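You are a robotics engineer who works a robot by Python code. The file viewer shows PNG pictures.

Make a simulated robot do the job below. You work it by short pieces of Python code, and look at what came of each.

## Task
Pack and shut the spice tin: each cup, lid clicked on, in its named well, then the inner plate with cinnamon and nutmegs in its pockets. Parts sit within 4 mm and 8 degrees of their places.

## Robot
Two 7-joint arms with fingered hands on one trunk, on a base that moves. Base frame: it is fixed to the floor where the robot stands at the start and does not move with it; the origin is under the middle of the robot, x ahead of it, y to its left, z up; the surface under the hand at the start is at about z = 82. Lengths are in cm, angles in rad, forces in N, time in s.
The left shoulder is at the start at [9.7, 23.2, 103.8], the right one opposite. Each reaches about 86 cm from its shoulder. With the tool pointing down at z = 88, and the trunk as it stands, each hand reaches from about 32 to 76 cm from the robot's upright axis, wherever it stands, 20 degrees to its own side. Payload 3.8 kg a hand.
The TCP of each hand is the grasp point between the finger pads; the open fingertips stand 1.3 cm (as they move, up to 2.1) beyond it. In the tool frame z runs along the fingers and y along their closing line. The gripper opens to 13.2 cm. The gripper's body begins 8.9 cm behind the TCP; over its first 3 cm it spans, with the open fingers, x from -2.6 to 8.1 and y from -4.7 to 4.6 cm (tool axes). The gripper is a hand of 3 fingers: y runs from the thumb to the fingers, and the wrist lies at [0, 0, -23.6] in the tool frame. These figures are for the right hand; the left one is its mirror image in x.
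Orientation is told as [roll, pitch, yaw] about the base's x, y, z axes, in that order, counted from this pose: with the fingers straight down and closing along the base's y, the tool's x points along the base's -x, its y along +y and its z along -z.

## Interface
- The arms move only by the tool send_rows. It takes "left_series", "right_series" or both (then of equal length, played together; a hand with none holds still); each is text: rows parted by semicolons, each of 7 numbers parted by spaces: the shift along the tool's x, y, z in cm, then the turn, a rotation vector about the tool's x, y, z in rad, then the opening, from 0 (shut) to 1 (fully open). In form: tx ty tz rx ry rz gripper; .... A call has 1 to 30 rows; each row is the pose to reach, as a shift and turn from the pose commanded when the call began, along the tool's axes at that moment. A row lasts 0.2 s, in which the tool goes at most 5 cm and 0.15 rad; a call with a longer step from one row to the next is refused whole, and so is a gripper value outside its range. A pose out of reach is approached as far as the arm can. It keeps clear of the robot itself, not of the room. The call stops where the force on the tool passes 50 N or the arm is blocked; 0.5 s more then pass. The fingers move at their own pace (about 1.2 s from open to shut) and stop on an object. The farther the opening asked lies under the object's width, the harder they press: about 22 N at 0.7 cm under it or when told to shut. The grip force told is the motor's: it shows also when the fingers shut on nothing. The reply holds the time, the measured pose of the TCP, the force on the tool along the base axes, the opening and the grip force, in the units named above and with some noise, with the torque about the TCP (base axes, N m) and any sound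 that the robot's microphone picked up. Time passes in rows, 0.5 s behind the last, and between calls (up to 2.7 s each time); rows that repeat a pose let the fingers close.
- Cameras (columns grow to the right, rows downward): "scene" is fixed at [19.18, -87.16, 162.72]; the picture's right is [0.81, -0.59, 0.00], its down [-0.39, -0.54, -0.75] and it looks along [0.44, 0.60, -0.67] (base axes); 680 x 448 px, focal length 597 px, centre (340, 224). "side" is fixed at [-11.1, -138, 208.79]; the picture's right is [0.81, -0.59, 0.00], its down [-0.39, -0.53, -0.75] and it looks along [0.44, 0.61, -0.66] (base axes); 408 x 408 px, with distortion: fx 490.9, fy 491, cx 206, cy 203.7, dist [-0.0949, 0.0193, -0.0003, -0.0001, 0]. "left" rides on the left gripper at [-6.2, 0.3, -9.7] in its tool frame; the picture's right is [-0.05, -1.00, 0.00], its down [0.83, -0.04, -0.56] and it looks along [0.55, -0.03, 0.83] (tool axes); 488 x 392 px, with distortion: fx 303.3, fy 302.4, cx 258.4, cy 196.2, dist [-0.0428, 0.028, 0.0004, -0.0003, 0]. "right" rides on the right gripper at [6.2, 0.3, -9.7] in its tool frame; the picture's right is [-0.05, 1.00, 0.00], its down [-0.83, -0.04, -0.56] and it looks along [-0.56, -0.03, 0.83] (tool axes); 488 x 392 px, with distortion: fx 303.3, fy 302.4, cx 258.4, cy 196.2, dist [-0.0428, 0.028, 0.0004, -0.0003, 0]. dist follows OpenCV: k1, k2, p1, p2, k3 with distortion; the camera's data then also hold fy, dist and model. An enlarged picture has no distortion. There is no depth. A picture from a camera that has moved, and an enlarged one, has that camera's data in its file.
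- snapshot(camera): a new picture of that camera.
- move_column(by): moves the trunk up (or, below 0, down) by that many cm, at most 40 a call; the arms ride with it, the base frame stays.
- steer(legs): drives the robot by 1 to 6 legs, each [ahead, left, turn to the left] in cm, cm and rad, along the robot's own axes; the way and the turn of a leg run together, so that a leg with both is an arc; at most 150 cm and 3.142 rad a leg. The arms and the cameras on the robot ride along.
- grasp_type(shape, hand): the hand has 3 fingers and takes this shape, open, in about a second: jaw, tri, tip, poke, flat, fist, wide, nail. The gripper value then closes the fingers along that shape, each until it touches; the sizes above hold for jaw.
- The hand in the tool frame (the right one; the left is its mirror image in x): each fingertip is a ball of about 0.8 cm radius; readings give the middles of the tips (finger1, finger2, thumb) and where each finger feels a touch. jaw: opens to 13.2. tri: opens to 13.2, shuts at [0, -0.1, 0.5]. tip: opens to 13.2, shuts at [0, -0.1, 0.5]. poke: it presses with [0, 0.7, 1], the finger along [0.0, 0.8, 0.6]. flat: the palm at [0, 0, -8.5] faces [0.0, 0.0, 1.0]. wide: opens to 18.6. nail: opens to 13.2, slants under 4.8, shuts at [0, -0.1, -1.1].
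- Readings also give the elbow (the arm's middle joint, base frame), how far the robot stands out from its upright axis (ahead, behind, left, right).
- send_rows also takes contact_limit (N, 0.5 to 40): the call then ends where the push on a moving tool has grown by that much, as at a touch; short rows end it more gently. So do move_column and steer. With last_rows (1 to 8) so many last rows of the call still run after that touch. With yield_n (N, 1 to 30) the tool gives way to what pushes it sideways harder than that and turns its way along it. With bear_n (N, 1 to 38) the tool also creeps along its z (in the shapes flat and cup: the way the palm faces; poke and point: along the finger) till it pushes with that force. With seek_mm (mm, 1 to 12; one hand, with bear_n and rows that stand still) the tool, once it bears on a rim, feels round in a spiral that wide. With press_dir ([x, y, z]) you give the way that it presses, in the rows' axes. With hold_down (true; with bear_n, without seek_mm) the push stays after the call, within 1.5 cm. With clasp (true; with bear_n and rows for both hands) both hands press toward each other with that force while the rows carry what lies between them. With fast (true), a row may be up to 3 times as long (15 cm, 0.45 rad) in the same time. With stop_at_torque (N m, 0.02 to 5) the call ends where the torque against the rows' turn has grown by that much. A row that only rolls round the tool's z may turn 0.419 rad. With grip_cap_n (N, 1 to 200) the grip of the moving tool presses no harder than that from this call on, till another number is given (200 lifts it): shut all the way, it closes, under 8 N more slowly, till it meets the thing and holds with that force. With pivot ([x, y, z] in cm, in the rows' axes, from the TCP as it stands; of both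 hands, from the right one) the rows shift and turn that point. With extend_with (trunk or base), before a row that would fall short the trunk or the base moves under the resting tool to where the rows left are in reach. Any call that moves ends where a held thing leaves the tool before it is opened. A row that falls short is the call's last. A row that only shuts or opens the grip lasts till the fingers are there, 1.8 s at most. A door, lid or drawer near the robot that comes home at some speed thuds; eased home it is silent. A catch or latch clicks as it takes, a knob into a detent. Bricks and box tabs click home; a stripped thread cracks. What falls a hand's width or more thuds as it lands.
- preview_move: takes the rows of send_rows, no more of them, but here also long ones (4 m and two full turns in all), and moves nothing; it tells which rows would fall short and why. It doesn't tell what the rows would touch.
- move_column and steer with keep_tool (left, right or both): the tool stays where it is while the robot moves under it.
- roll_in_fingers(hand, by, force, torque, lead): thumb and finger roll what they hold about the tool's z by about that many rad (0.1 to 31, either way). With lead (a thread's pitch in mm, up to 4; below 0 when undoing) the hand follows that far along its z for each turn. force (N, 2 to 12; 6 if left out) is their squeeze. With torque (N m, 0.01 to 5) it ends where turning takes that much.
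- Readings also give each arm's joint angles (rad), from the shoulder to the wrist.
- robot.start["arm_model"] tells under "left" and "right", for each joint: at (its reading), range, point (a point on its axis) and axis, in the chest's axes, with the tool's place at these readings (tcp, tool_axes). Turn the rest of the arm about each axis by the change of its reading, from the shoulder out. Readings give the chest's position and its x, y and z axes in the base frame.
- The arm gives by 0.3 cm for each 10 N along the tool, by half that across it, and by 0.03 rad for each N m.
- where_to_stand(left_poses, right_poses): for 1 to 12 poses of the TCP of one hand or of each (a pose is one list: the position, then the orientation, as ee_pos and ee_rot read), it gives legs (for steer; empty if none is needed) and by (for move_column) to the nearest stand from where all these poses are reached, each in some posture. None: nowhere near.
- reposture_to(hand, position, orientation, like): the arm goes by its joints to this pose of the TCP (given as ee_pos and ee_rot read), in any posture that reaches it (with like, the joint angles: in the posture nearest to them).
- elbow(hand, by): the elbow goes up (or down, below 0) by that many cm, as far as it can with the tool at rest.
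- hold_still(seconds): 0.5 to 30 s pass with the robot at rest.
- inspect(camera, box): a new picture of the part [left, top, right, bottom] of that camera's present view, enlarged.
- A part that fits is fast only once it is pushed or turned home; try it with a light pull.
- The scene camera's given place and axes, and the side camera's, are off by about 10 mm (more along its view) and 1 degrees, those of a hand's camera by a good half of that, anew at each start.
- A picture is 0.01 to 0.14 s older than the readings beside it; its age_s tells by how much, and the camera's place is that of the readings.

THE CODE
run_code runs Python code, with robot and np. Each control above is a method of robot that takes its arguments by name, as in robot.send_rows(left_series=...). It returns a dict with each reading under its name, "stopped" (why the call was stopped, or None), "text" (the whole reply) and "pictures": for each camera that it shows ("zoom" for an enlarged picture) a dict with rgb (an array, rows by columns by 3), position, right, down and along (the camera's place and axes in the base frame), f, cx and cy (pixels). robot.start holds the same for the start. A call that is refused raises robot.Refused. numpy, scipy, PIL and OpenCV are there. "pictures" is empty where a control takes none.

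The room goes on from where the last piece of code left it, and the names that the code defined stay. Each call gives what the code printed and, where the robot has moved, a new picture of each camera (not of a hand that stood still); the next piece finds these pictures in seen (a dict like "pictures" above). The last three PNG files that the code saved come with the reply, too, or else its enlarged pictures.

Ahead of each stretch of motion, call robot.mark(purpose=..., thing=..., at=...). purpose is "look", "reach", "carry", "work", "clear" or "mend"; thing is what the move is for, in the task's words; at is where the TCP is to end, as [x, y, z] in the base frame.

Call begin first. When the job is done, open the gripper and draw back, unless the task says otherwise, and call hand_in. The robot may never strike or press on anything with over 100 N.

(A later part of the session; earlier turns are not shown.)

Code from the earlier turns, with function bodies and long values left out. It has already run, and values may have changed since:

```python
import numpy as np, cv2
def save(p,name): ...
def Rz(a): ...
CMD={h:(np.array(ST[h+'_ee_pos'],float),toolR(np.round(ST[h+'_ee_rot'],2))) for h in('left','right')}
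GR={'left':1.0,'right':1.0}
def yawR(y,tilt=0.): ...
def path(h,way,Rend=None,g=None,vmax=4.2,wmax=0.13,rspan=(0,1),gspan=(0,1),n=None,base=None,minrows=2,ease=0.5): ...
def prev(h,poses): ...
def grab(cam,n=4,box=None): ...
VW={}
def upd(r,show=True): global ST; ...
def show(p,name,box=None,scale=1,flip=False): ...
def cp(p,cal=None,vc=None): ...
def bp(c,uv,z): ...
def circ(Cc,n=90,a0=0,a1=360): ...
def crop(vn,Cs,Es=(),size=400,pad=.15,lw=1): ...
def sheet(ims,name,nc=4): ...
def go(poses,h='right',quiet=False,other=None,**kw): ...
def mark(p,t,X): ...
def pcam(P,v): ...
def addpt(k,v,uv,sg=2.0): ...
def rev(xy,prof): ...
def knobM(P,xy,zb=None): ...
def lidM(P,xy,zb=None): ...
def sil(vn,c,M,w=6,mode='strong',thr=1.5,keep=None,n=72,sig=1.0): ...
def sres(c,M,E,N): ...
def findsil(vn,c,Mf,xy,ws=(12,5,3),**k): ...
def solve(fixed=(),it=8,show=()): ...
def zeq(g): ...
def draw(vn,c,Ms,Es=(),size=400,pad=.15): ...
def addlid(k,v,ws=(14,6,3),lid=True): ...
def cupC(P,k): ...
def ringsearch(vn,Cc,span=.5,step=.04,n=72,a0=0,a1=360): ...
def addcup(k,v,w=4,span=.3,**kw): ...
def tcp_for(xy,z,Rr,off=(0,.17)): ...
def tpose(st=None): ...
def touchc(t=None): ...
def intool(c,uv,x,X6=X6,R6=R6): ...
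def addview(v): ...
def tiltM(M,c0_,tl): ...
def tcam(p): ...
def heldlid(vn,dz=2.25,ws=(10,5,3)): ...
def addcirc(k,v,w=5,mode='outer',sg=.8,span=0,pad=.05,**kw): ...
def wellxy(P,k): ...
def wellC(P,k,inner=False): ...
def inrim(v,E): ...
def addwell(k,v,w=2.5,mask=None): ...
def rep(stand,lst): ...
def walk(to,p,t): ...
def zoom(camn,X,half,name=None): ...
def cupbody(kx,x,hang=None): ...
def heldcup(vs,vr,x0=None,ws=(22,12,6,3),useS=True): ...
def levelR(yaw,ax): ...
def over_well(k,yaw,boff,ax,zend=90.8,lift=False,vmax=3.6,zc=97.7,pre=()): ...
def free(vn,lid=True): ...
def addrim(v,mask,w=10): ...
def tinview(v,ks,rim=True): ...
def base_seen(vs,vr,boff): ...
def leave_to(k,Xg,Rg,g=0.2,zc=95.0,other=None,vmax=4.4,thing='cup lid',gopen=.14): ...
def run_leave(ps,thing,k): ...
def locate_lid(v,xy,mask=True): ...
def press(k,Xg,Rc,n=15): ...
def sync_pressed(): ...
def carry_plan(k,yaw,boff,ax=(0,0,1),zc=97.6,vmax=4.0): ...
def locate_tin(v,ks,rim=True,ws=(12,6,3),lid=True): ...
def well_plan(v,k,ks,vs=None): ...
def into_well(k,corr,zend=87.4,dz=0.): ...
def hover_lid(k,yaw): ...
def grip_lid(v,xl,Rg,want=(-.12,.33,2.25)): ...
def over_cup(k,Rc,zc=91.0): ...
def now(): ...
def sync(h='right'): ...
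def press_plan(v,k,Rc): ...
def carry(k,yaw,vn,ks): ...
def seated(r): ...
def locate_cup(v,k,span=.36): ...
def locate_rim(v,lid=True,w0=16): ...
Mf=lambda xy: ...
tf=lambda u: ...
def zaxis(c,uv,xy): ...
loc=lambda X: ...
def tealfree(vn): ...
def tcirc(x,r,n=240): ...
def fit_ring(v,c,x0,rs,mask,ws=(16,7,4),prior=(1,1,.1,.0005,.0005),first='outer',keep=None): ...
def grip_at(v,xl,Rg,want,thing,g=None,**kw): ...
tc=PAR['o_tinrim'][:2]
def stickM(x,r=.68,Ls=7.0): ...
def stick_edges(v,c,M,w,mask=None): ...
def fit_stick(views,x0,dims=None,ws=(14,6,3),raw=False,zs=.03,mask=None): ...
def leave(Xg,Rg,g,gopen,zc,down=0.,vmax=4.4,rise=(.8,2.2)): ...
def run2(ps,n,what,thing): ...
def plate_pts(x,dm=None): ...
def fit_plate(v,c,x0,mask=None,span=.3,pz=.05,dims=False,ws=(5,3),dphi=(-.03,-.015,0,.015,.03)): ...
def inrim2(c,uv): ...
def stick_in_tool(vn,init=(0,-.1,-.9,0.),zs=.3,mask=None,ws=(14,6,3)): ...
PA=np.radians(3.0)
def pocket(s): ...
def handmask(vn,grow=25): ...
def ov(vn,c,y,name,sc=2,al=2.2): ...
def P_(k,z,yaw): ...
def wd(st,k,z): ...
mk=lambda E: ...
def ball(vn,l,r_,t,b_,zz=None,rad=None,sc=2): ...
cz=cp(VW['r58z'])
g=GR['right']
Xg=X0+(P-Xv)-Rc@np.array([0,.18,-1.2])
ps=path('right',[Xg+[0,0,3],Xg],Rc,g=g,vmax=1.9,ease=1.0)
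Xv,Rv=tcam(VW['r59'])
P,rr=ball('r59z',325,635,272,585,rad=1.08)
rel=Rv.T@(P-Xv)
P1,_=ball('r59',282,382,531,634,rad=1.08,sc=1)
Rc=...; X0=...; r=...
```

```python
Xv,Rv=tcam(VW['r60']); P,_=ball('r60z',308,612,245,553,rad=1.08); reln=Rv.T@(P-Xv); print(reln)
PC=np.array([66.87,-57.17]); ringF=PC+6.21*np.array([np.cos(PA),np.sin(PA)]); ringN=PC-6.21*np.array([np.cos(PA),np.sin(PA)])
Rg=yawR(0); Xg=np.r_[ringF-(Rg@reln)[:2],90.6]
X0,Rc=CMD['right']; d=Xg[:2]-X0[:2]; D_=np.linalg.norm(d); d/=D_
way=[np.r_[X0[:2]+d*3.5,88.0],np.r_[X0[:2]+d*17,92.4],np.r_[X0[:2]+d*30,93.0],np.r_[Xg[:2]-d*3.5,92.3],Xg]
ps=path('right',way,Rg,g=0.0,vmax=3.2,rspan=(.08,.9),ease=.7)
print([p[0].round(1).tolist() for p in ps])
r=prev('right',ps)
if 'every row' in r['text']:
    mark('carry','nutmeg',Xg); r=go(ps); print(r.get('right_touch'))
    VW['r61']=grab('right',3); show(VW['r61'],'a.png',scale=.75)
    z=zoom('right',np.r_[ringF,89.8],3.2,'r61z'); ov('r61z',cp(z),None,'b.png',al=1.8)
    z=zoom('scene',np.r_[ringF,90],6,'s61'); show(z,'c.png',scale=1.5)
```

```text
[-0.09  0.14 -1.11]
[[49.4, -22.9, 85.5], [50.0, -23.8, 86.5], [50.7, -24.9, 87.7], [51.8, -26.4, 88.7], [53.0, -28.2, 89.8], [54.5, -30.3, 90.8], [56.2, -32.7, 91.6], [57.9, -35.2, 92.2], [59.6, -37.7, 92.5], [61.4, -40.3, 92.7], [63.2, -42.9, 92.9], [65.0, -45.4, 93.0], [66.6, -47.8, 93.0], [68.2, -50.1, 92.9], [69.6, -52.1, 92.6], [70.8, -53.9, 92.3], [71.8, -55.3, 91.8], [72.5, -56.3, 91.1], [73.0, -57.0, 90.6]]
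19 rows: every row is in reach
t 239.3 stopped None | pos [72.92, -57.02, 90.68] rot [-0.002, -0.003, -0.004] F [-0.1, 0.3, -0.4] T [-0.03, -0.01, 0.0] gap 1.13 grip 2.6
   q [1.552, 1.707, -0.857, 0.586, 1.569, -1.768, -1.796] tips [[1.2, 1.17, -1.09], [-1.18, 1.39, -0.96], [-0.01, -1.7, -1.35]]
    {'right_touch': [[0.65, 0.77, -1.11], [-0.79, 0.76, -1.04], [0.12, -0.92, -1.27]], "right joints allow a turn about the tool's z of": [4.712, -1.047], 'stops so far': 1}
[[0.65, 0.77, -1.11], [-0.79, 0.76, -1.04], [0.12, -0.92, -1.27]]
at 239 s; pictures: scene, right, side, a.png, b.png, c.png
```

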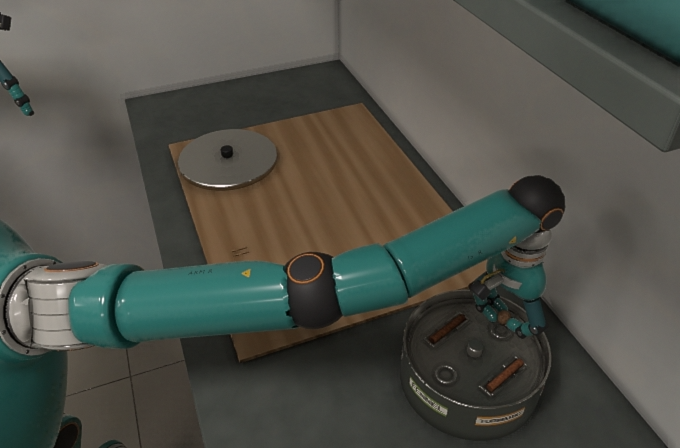

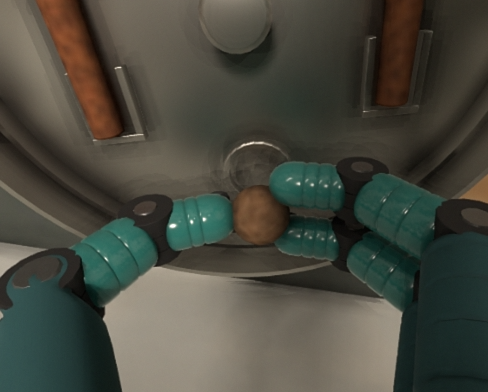

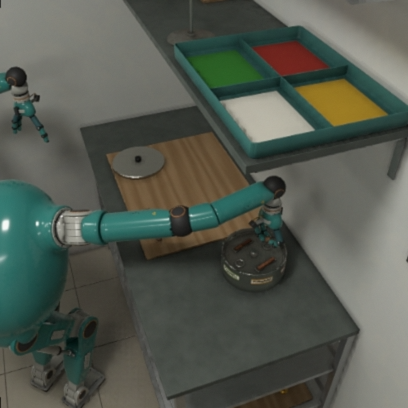

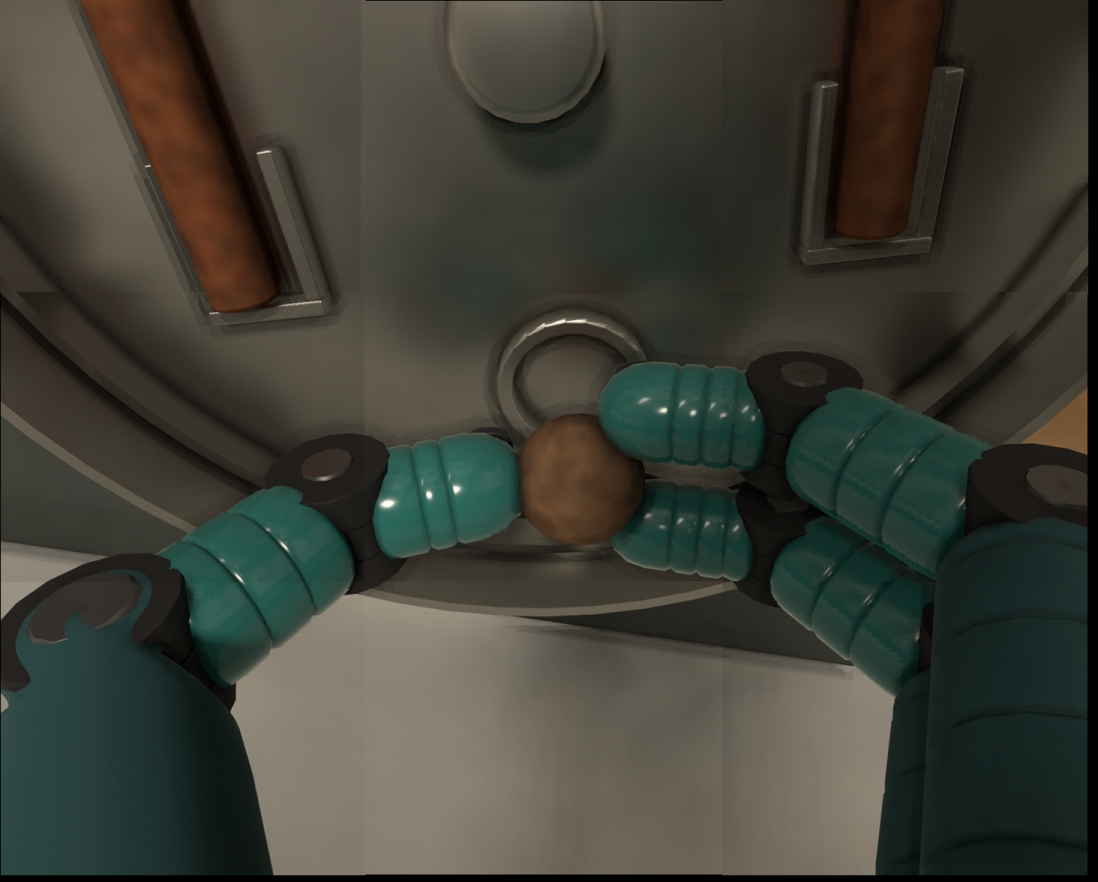

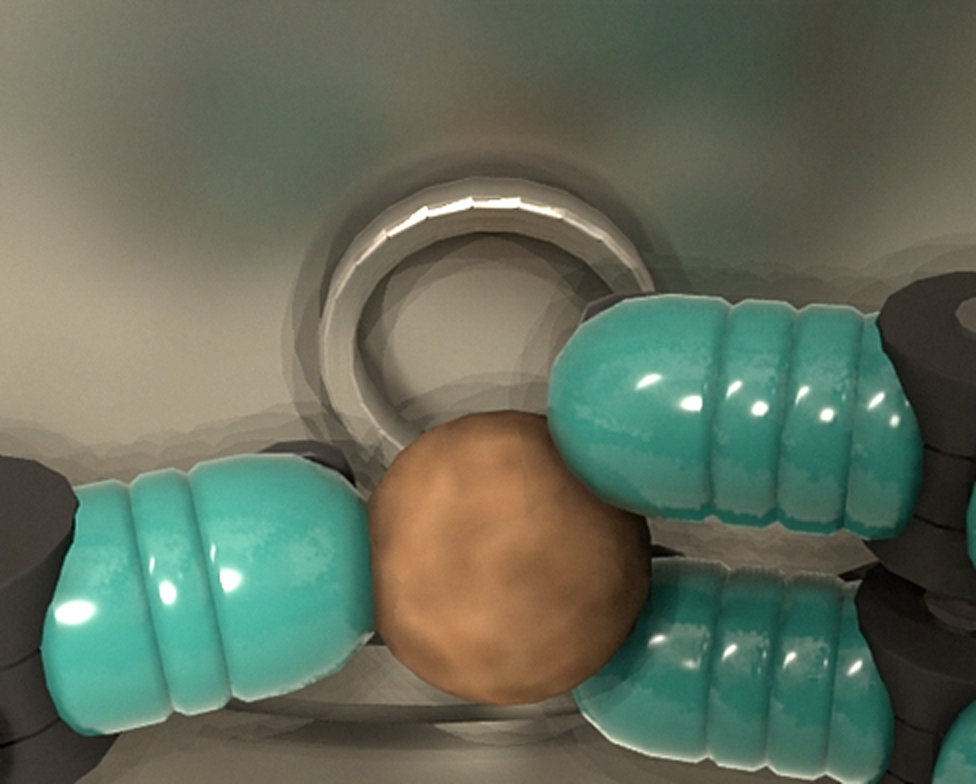

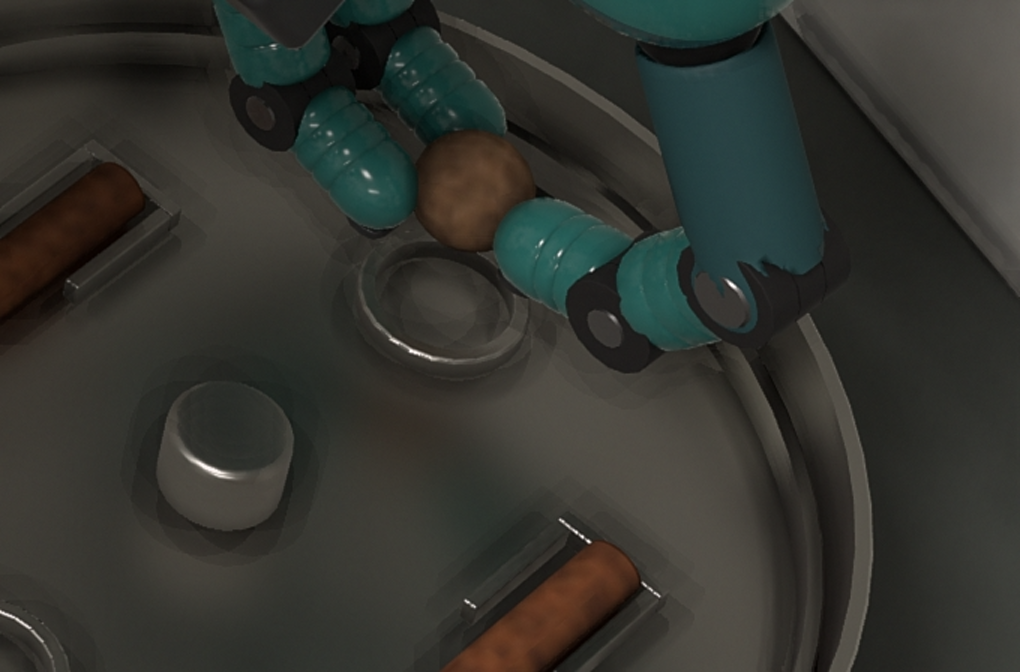

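```python
c=cp(VW['r61']); m=handmask('r61',grow=14); H,W=m.shape
cv2.fillPoly(m,[np.int32(np.array([[0,560],[260,430],[510,405],[595,405],[600,350],[870,340],[1098,430],[1098,882],[0,882]])/.75)],1)
mk=lambda E:m[np.clip(E[:,1].astype(int),0,H-1),np.clip(E[:,0].astype(int),0,W-1)]==0
Xv,Rv=tcam(VW['r61'])
y,im=fit_plate('r61',c,[66.87,-57.17,88.95,np.radians(3)],mask=mk,span=.35,pz=.3,dphi=(-.01,0,.01)); save(im,'a.png')
rg=y[:2]+6.21*np.array([np.cos(y[3]),np.sin(y[3])])
P,_=ball('r61z',366,652,410,704,rad=1.08); print('nut',P,Rv.T@(P-Xv),'ring',rg,y[2],'diff',rg-P[:2],'tcp',Xv)
cs=cp(VW['s61']); Ps,_=ball('s61',415,536,129,251,rad=1.08,sc=1.5); print('scene nut',Ps, ball('s61',415,536,129,251,zz=91.8,sc=1.5))
```

```text
plate [ 66.76 -57.02  88.97] deg 2.94 n 75 / 89 med 0.34 
nut [ 73.1  -56.59  91.74] [-0.15  0.16 -1.08] ring [ 72.96 -56.7 ] 88.9664229851563 diff [-0.14 -0.12] tcp [ 72.95 -56.74  90.65]
scene nut [ 74.14 -56.27  90.64] (array([ 73.26, -56.79,  91.8 ]), np.float64(1.0627028053067666))
at 239 s; pictures: a.png
```

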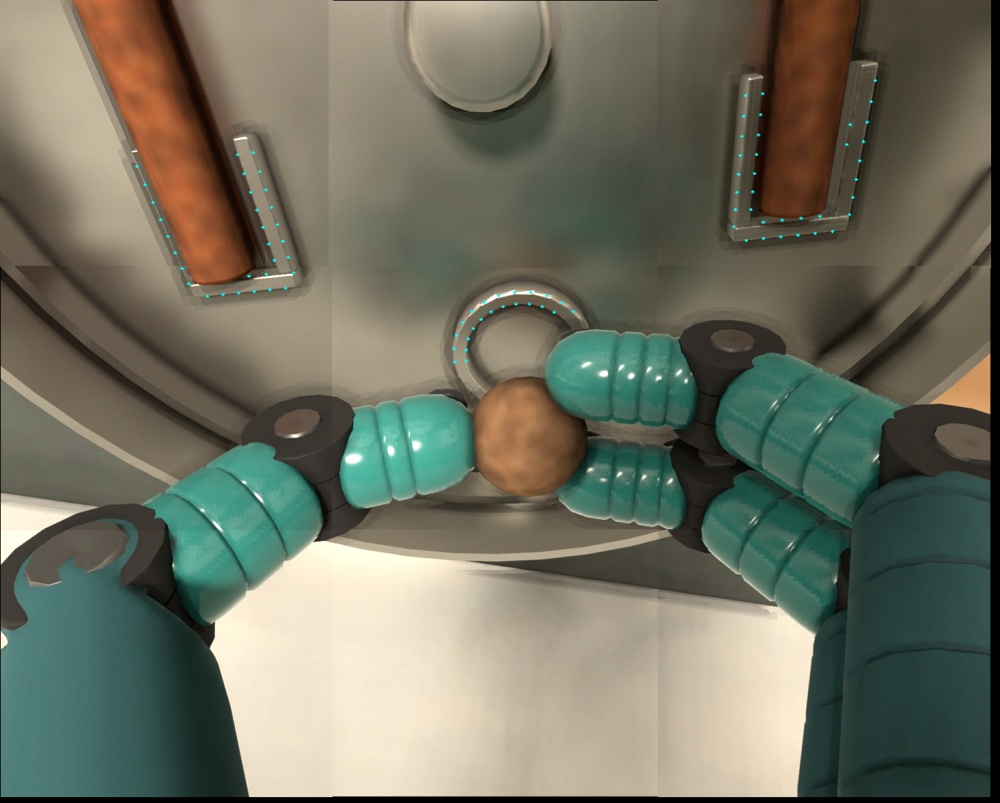

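```python
X0,Rc=CMD['right']; dxy=np.array([-.11,-.12])
ps=[(X0+np.r_[dxy*f_,-dz],Rc,0.0) for f_,dz in ((.45,.4),(.85,.9),(1,1.35),(1,1.7),(1,1.92),(1,2.07),(1,2.2))]
mark('carry','nutmeg',ps[-1][0]); r=go(ps,contact_limit=2.5); print(r.get('right_touch'))
z=zoom('right',np.r_[ringF,89.6],3.0,'r62z'); ov('r62z',cp(z),None,'a.png',al=1.8)
z=zoom('scene',np.r_[ringF,89.5],4,'s62'); ov('s62',cp(z),None,'b.png',sc=1.5,al=1.6); print(tcam(VW['r62z'])[0] if False else now()[0])
```

```text
t 241.4 stopped stopped in row 7 (right hand): the force on the tool changed by as much as was asked; the commanded pose now lies on the row's line, as far along as the tool got | pos [72.98, -57.15, 88.61] rot [-0.002, -0.005, -0.006] F [0.5, -0.6, 0.7] T [0.0, -0.02, 0.0] gap 1.11 grip 3.8
   q [1.443, 1.724, -0.848, 0.635, 1.653, -1.709, -1.772] tips [[1.2, 1.17, -1.09], [-1.23, 1.21, -1.0], [-0.01, -1.75, -1.26]]
    {'right_touch': [[0.8, 0.72, -0.91], [-0.76, 0.79, -0.99], [0.07, -0.94, -1.2]], "right joints allow a turn about the tool's z of": [4.712, -1.222], 'stops so far': 1, 'stopped in row 7 (right hand)': "the force on the tool changed by as much as was asked; the commanded pose now lies on the row's line, as far along as the tool got"}
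[[0.8, 0.72, -0.91], [-0.76, 0.79, -0.99], [0.07, -0.94, -1.2]]
[ 72.91 -57.12  88.65]
at 241 s; pictures: scene, right, side, a.png, b.png
```

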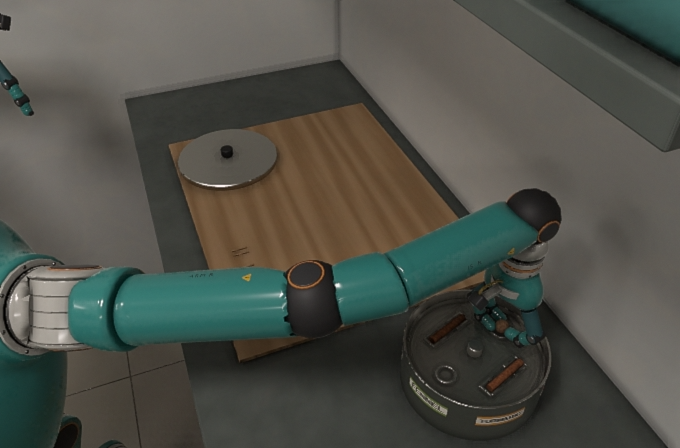

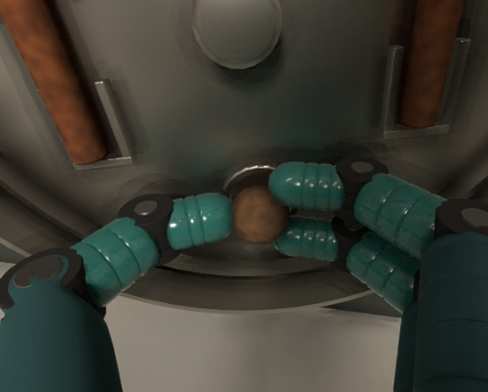

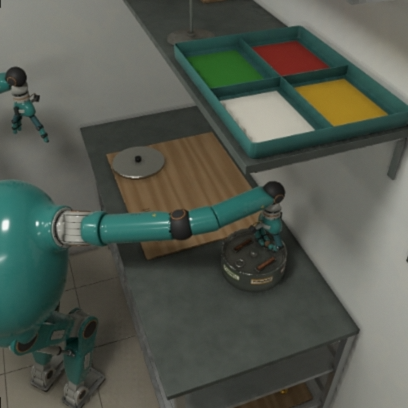

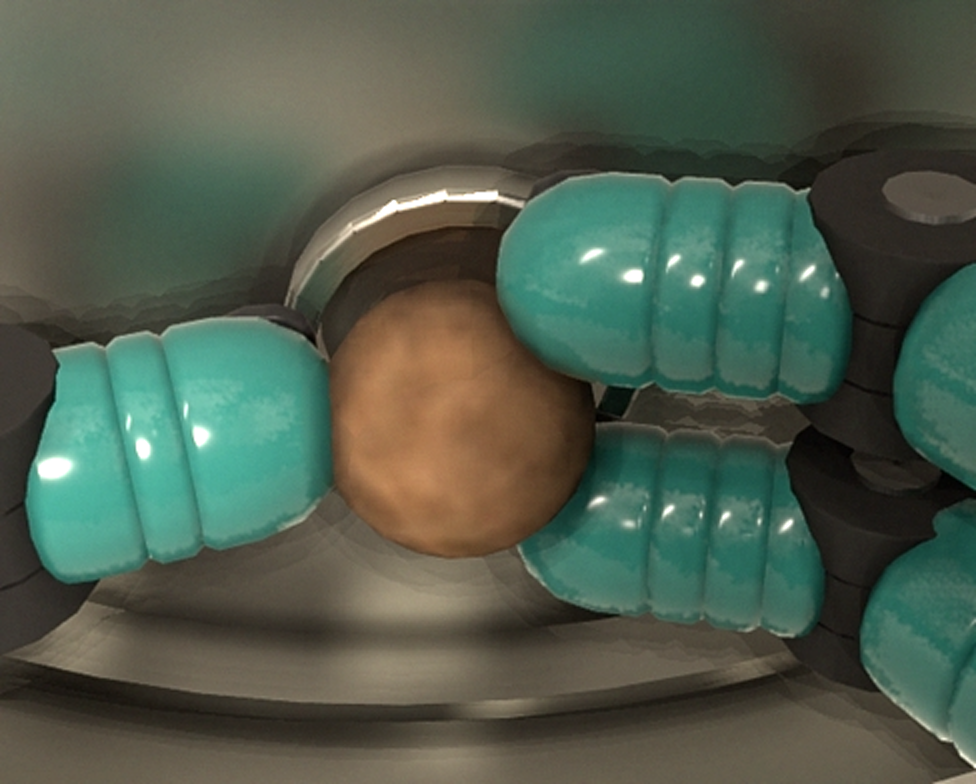

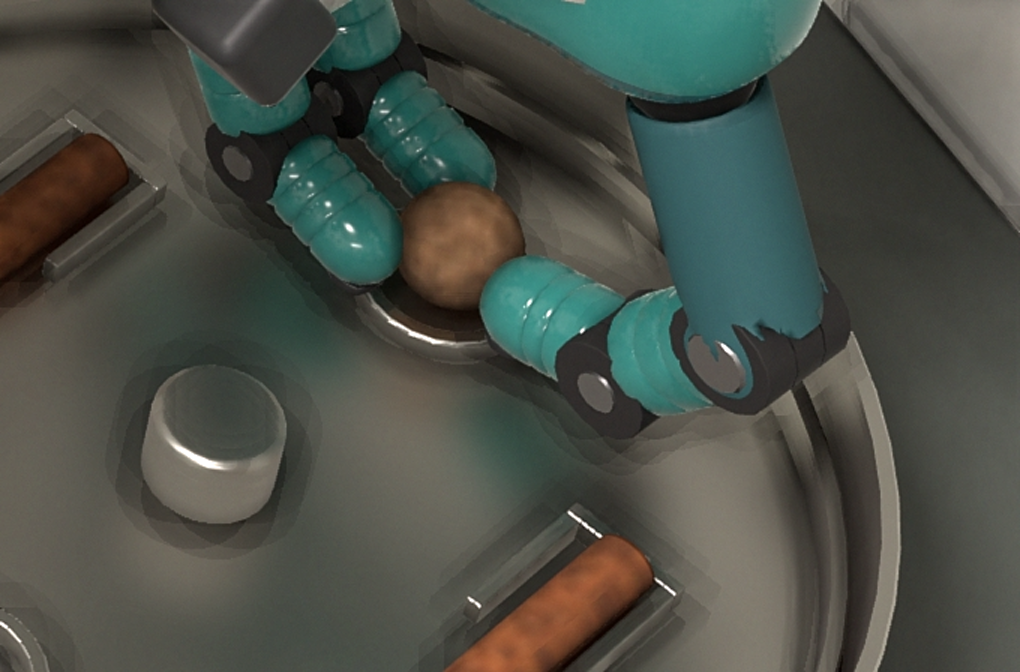

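```python
Rg=yawR(-25); N1=np.array([47.63,-28.10,84.33]); Xg=N1-Rg@np.array([-.05,.18,-1.22]); print(Xg)
sync(); X0,Rc=CMD['right']; go_=2.8/13.2; g=3.7/13.2
ps=[(X0,Rc,go_),(X0,Rc,go_),(X0+[0,0,.8],Rc,go_),(X0+[0,0,2.2],Rc,go_)]; X1=ps[-1][0]; GR['right']=go_
d=Xg[:2]-X1[:2]; D_=np.linalg.norm(d); d/=D_
way=[np.r_[X1[:2]+d*2,92.7],np.r_[X1[:2]+d*12,93.3],np.r_[X1[:2]+d*25,92.2],np.r_[Xg[:2]-d*2.2,88.0],Xg+[0,0,2.8],Xg]
ps+=path('right',way,Rg,g=g,vmax=4.2,base=(X1,Rc),rspan=(.05,.8),gspan=(.1,.7),ease=.62)
print([p[0].round(1).tolist() for p in ps])
r=prev('right',ps)
if 'every row' in r['text']:
    r=run2(ps,5,'nutmeg','nutmeg')
    VW['r63']=grab('right',2); show(VW['r63'],'c.png')
    z=zoom('right',N1,2.6,'r63z'); ov('r63z',cp(z),None,'a.png',al=1.6)
    z=zoom('scene',[66.9,-57.2,89],11,'s63'); show(z,'b.png',scale=1.5)
```

```text
[ 47.51 -28.24  83.11]
[[72.9, -57.1, 88.7], [72.9, -57.1, 88.7], [72.9, -57.1, 89.5], [72.9, -57.1, 90.9], [72.2, -56.3, 92.2], [70.9, -54.9, 92.8], [69.1, -52.8, 93.1], [66.8, -50.2, 93.3], [64.3, -47.3, 93.3], [61.7, -44.3, 93.1], [59.0, -41.3, 92.7], [56.3, -38.3, 92.2], [53.8, -35.4, 91.3], [51.4, -32.7, 90.0], [49.5, -30.5, 88.4], [47.8, -28.6, 86.8], [47.5, -28.2, 84.8], [47.5, -28.2, 83.1]]
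18 rows: every row is in reach
t 246.6 stopped None | pos [47.23, -28.26, 83.04] rot [-0.006, 0.007, -0.43] F [-0.9, 1.0, -0.7] T [0.0, 0.01, -0.01] gap 3.48 grip 0.1
   q [1.189, 2.251, -0.808, 2.449, 1.909, -1.119, -0.023] tips [[1.2, 2.64, -0.96], [-1.23, 2.59, -0.92], [-0.04, -2.69, -1.2]]
    {"right joints allow a turn about the tool's z of": [3.142, -2.967], 'stops so far': 1}
at 247 s; pictures: scene, right, side, c.png, a.png, b.png
```

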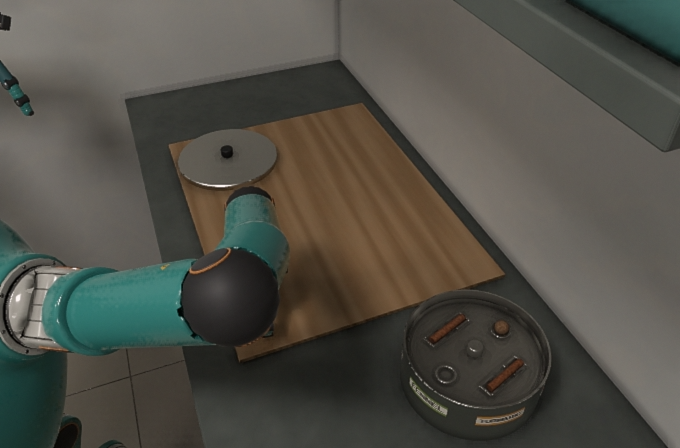

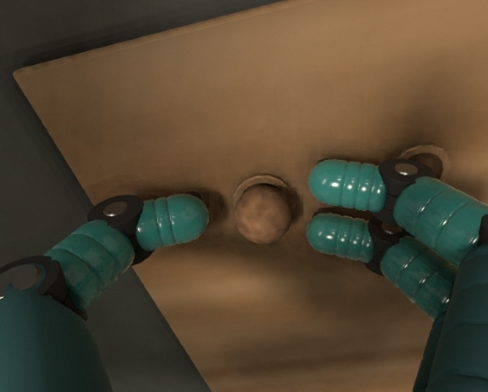

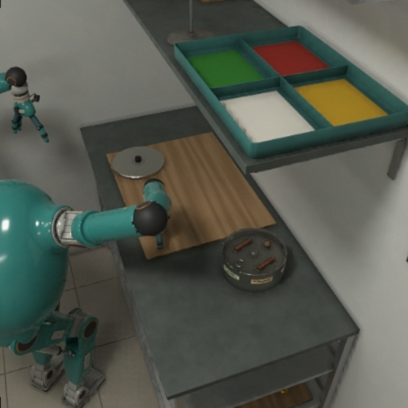

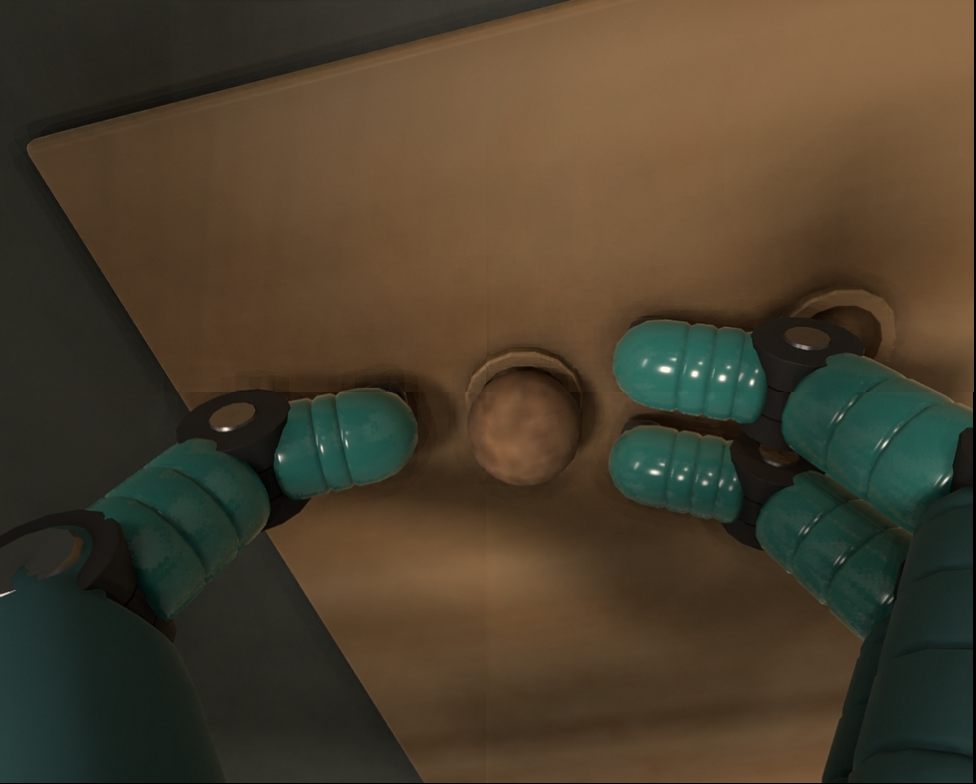

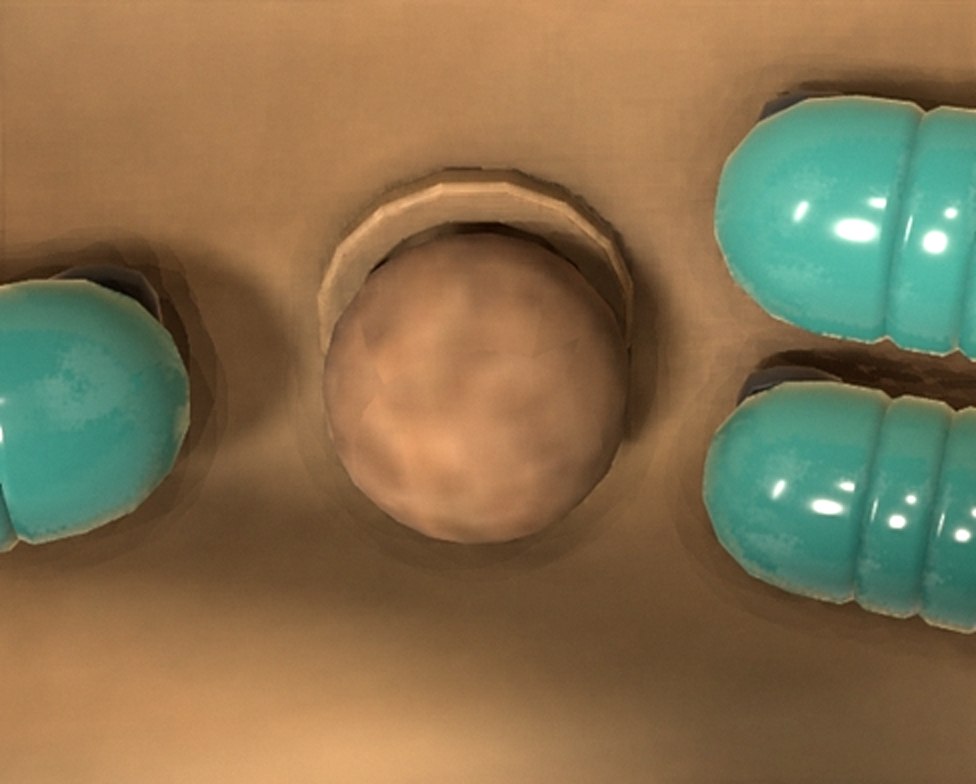

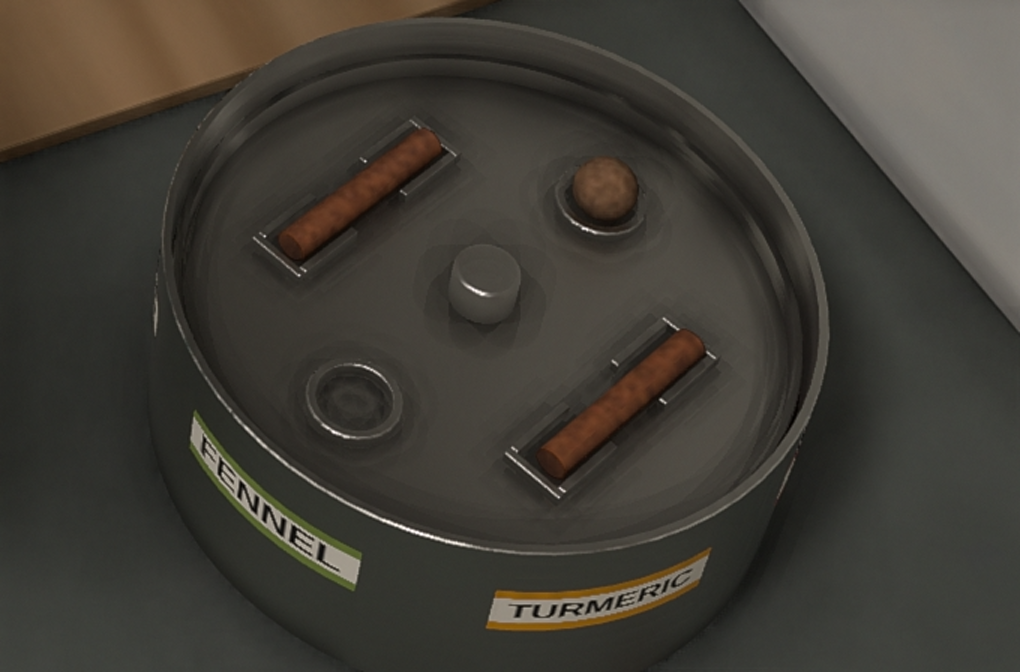

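```python
Xv,Rv=tcam(VW['r63']); P,rr=ball('r63z',324,630,233,544,rad=1.07); rel=Rv.T@(P-Xv); print(P,rel,Xv)
Ps,rs_=ball('s63',572,639,155,223,zz=89.55,sc=1.5); print('nut in far ring',Ps,rs_,Ps[:2]-(np.array([66.9,-57.1])+6.21*np.array([np.cos(.051),np.sin(.051)])))
if abs(rel[0])<.3 and -1.5<rel[2]<-.9:
    X0,Rc=CMD['right']
    mark('reach','nutmeg',X0); r=go([(X0,Rc,0.0)]*3,grip_cap_n=4); print(r.get('right_touch'))
    if not r['stopped'] and r['right_finger_gap']>1.0:
        mark('carry','nutmeg',X0+[0,0,1.7]); r=go([(X0+[0,0,a],Rc,0.0) for a in (.3,.9,1.7)]); print(r.get('right_touch'))
    VW['r64']=grab('right',2)
    z=zoom('right',P+[0,0,1.7],2.6,'r64z'); ov('r64z',cp(z),None,'b.png',al=1.6)
```

```text
[ 47.5  -28.    84.25] [-0.15  0.23 -1.09] [ 47.26 -28.15  83.16]
nut in far ring [ 73.1  -56.91  89.55] 1.1263074246981775 [-0.   -0.12]
t 248.5 stopped None | pos [47.21, -28.27, 83.08] rot [-0.002, 0.005, -0.428] F [-1.4, 0.0, -0.6] T [0.0, 0.0, 0.01] gap 1.11 grip 3.6
   q [1.19, 2.253, -0.808, 2.449, 1.911, -1.121, -0.024] tips [[1.24, 0.96, -1.04], [-1.21, 1.33, -1.08], [0.02, -1.8, -1.25]]
    {'left_mean force': [0.12, 0.03, -0.06], 'right_mean force': [0.15, -0.02, 0.17], 'right_touch': [[0.53, 0.68, -1.1], [-0.9, 0.78, -1.03], [-0.3, -1.07, -1.1]], "right joints allow a turn about the tool's z of": [3.142, -2.967], 'stops so far': 1}
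[[0.53, 0.68, -1.1], [-0.9, 0.78, -1.03], [-0.3, -1.07, -1.1]]
t 249.5 stopped None | pos [47.4, -28.26, 84.85] rot [-0.002, 0.005, -0.428] F [0.3, -0.6, 1.1] T [0.04, -0.01, 0.0] gap 1.08 grip 2.9
   q [1.22, 2.283, -0.785, 2.436, 1.97, -1.155, -0.058] tips [[1.24, 0.96, -1.04], [-1.21, 1.33, -1.08], [0.02, -1.8, -1.25]]
    {'right_touch': [[0.48, 0.58, -1.11], [-0.91, 0.8, -0.98], [-0.29, -1.11, -1.0]], "right joints allow a turn about the tool's z of": [3.142, -2.967], 'stops so far': 1}
[[0.48, 0.58, -1.11], [-0.91, 0.8, -0.98], [-0.29, -1.11, -1.0]]
at 249 s; pictures: scene, right, side, b.png
```

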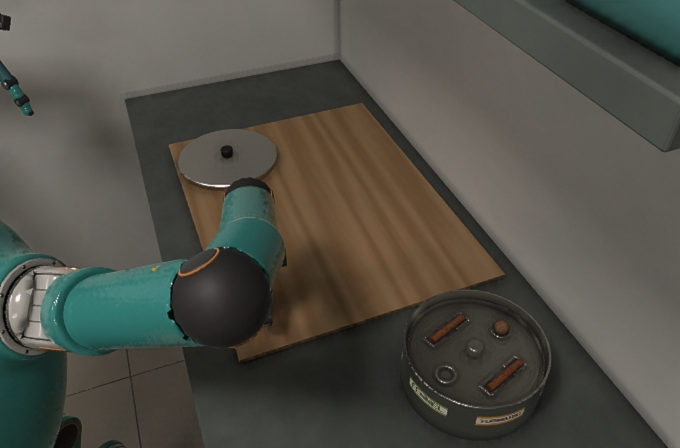

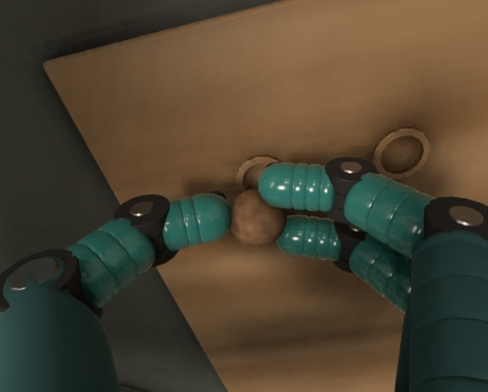

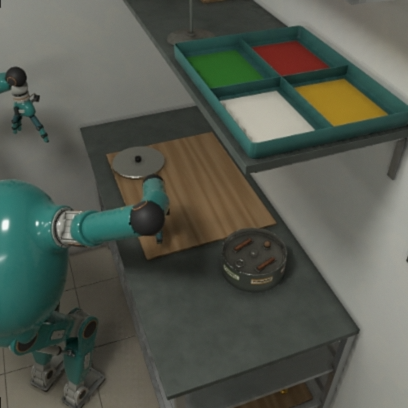

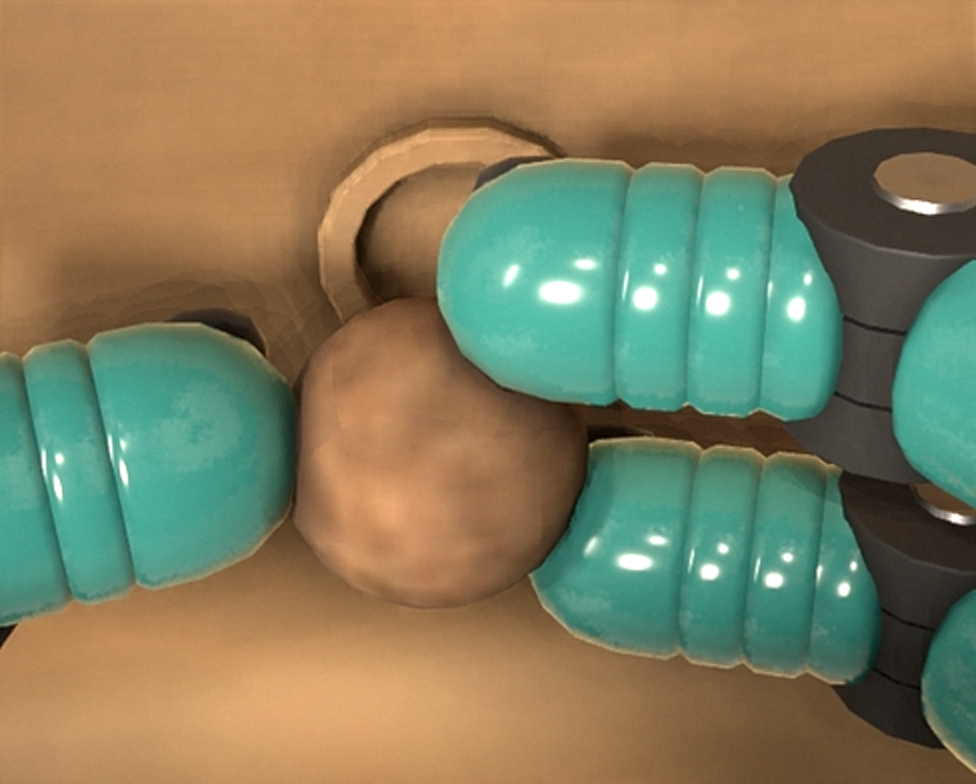

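```python
Xv,Rv=tcam(VW['r64']); P,_=ball('r64z',287,588,297,608,rad=1.07); print(Rv.T@(P-Xv))
box=[205,165,315,255]
za=robot.inspect(camera='right',box=box)['pictures']['zoom']
mark('carry','nutmeg',CMD['right'][0]); r=robot.hold_still(seconds=2.0); upd(r); print(r.get('right_touch'))
zb=robot.inspect(camera='right',box=box)['pictures']['zoom']
A_=cv2.convertScaleAbs(za['rgb'],alpha=1.6);B_=cv2.convertScaleAbs(zb['rgb'],alpha=1.6)
save(np.hstack([A_,B_,np.clip(np.abs(A_.astype(int)-B_)*3,0,255).astype(np.uint8)]),'a.png')
```

```text
[-0.33  0.05 -1.02]
t 251.5 stopped None | pos [47.41, -28.26, 84.83] rot [-0.002, 0.005, -0.428] F [0.2, -0.1, -0.1] T [0.03, 0.01, 0.03] gap 1.08 grip 3.0
   q [1.218, 2.283, -0.785, 2.436, 1.97, -1.155, -0.058] tips [[1.24, 0.96, -1.04], [-1.21, 1.33, -1.08], [0.02, -1.8, -1.25]]
    {'left_mean force': [0.07, -0.05, -0.02], 'right_mean force': [-0.03, 0.06, -0.21], 'right_touch': [[0.46, 0.66, -1.06], [-0.86, 0.78, -1.01], [-0.32, -1.16, -1.08]], 'stops so far': 1}
[[0.46, 0.66, -1.06], [-0.86, 0.78, -1.01], [-0.32, -1.16, -1.08]]
at 251 s; pictures: scene, side, a.png
```

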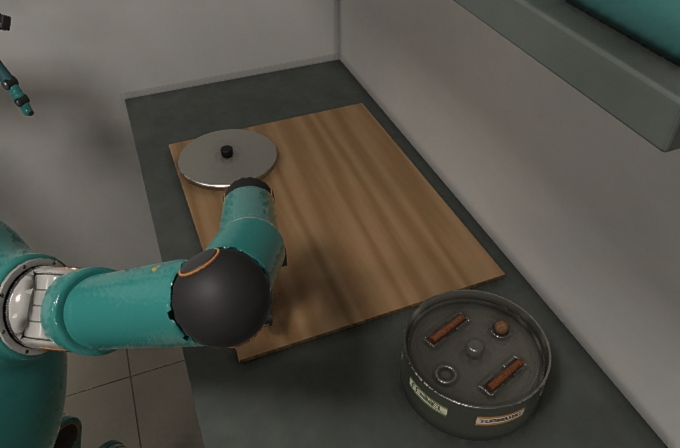

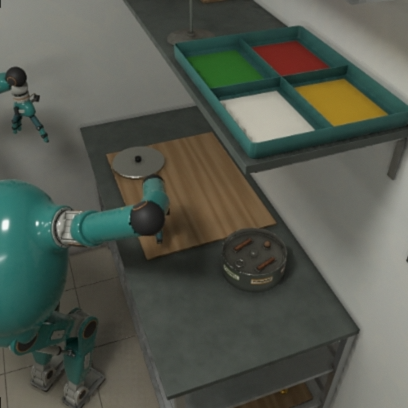

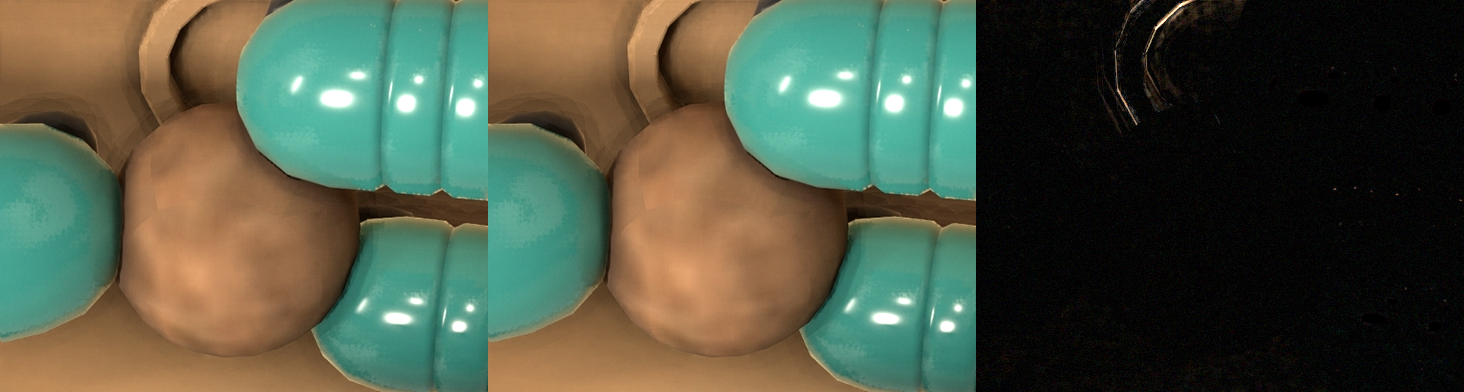

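```python
reln=np.array([-.33,.05,-1.02])
Rg=yawR(0); Xg=np.r_[ringN-(Rg@reln)[:2],90.6]
X0,Rc=CMD['right']; d=Xg[:2]-X0[:2]; D_=np.linalg.norm(d); d/=D_
way=[np.r_[X0[:2]+d*3.0,87.8],np.r_[X0[:2]+d*14,91.9],np.r_[X0[:2]+d*22,92.6],np.r_[Xg[:2]-d*3,92.1],Xg]
ps=path('right',way,Rg,g=0.0,vmax=2.8,rspan=(.08,.9),ease=.75)
print([(p[0].round(1).tolist(),round(float(np.linalg.norm(p[0][:2]-tc)),1)) for p in ps])
r=prev('right',ps)
if 'every row' in r['text']:
    mark('carry','nutmeg',Xg); r=go(ps); print(r.get('right_touch'))
    VW['r65']=grab('right',3); show(VW['r65'],'a.png',scale=.75)
    z=zoom('right',np.r_[ringN,89.8],3.2,'r65z'); ov('r65z',cp(z),None,'b.png',al=1.8)
    z=zoom('scene',np.r_[ringN,90],6,'s65'); show(z,'c.png',scale=1.5)
```

```text
[([47.7, -28.7, 85.4], 34.3), ([48.0, -29.5, 86.4], 33.5), ([48.5, -30.6, 87.5], 32.3), ([49.2, -32.0, 88.5], 30.7), ([50.0, -33.9, 89.5], 28.8), ([50.9, -36.0, 90.5], 26.5), ([52.0, -38.4, 91.3], 23.9), ([53.1, -40.9, 91.9], 21.3), ([54.1, -43.4, 92.2], 18.8), ([55.3, -45.9, 92.5], 16.2), ([56.3, -48.4, 92.6], 13.7), ([57.3, -50.7, 92.5], 11.5), ([58.2, -52.8, 92.4], 9.7), ([59.0, -54.5, 92.1], 8.3), ([59.6, -55.9, 91.7], 7.3), ([60.1, -56.9, 91.0], 6.8), ([60.3, -57.5, 90.6], 6.5)]
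17 rows: every row is in reach
t 255.3 stopped None | pos [60.35, -57.64, 90.65] rot [0.004, 0.006, 0.003] F [0.0, 0.5, 0.3] T [-0.01, 0.0, 0.02] gap 0.91 grip 3.9
   q [1.492, 2.283, -1.332, 1.389, 2.096, -1.44, -1.623] tips [[1.21, 0.82, -1.18], [-1.17, 1.25, -0.96], [-0.03, -1.7, -1.15]]
    {'right_touch': [None, [-0.81, 0.73, -0.67], [-0.25, -1.11, -0.95]], "right joints allow a turn about the tool's z of": [4.887, -1.396], 'stops so far': 1}
[None, [-0.81, 0.73, -0.67], [-0.25, -1.11, -0.95]]
at 255 s; pictures: scene, right, side, a.png, b.png, c.png
```

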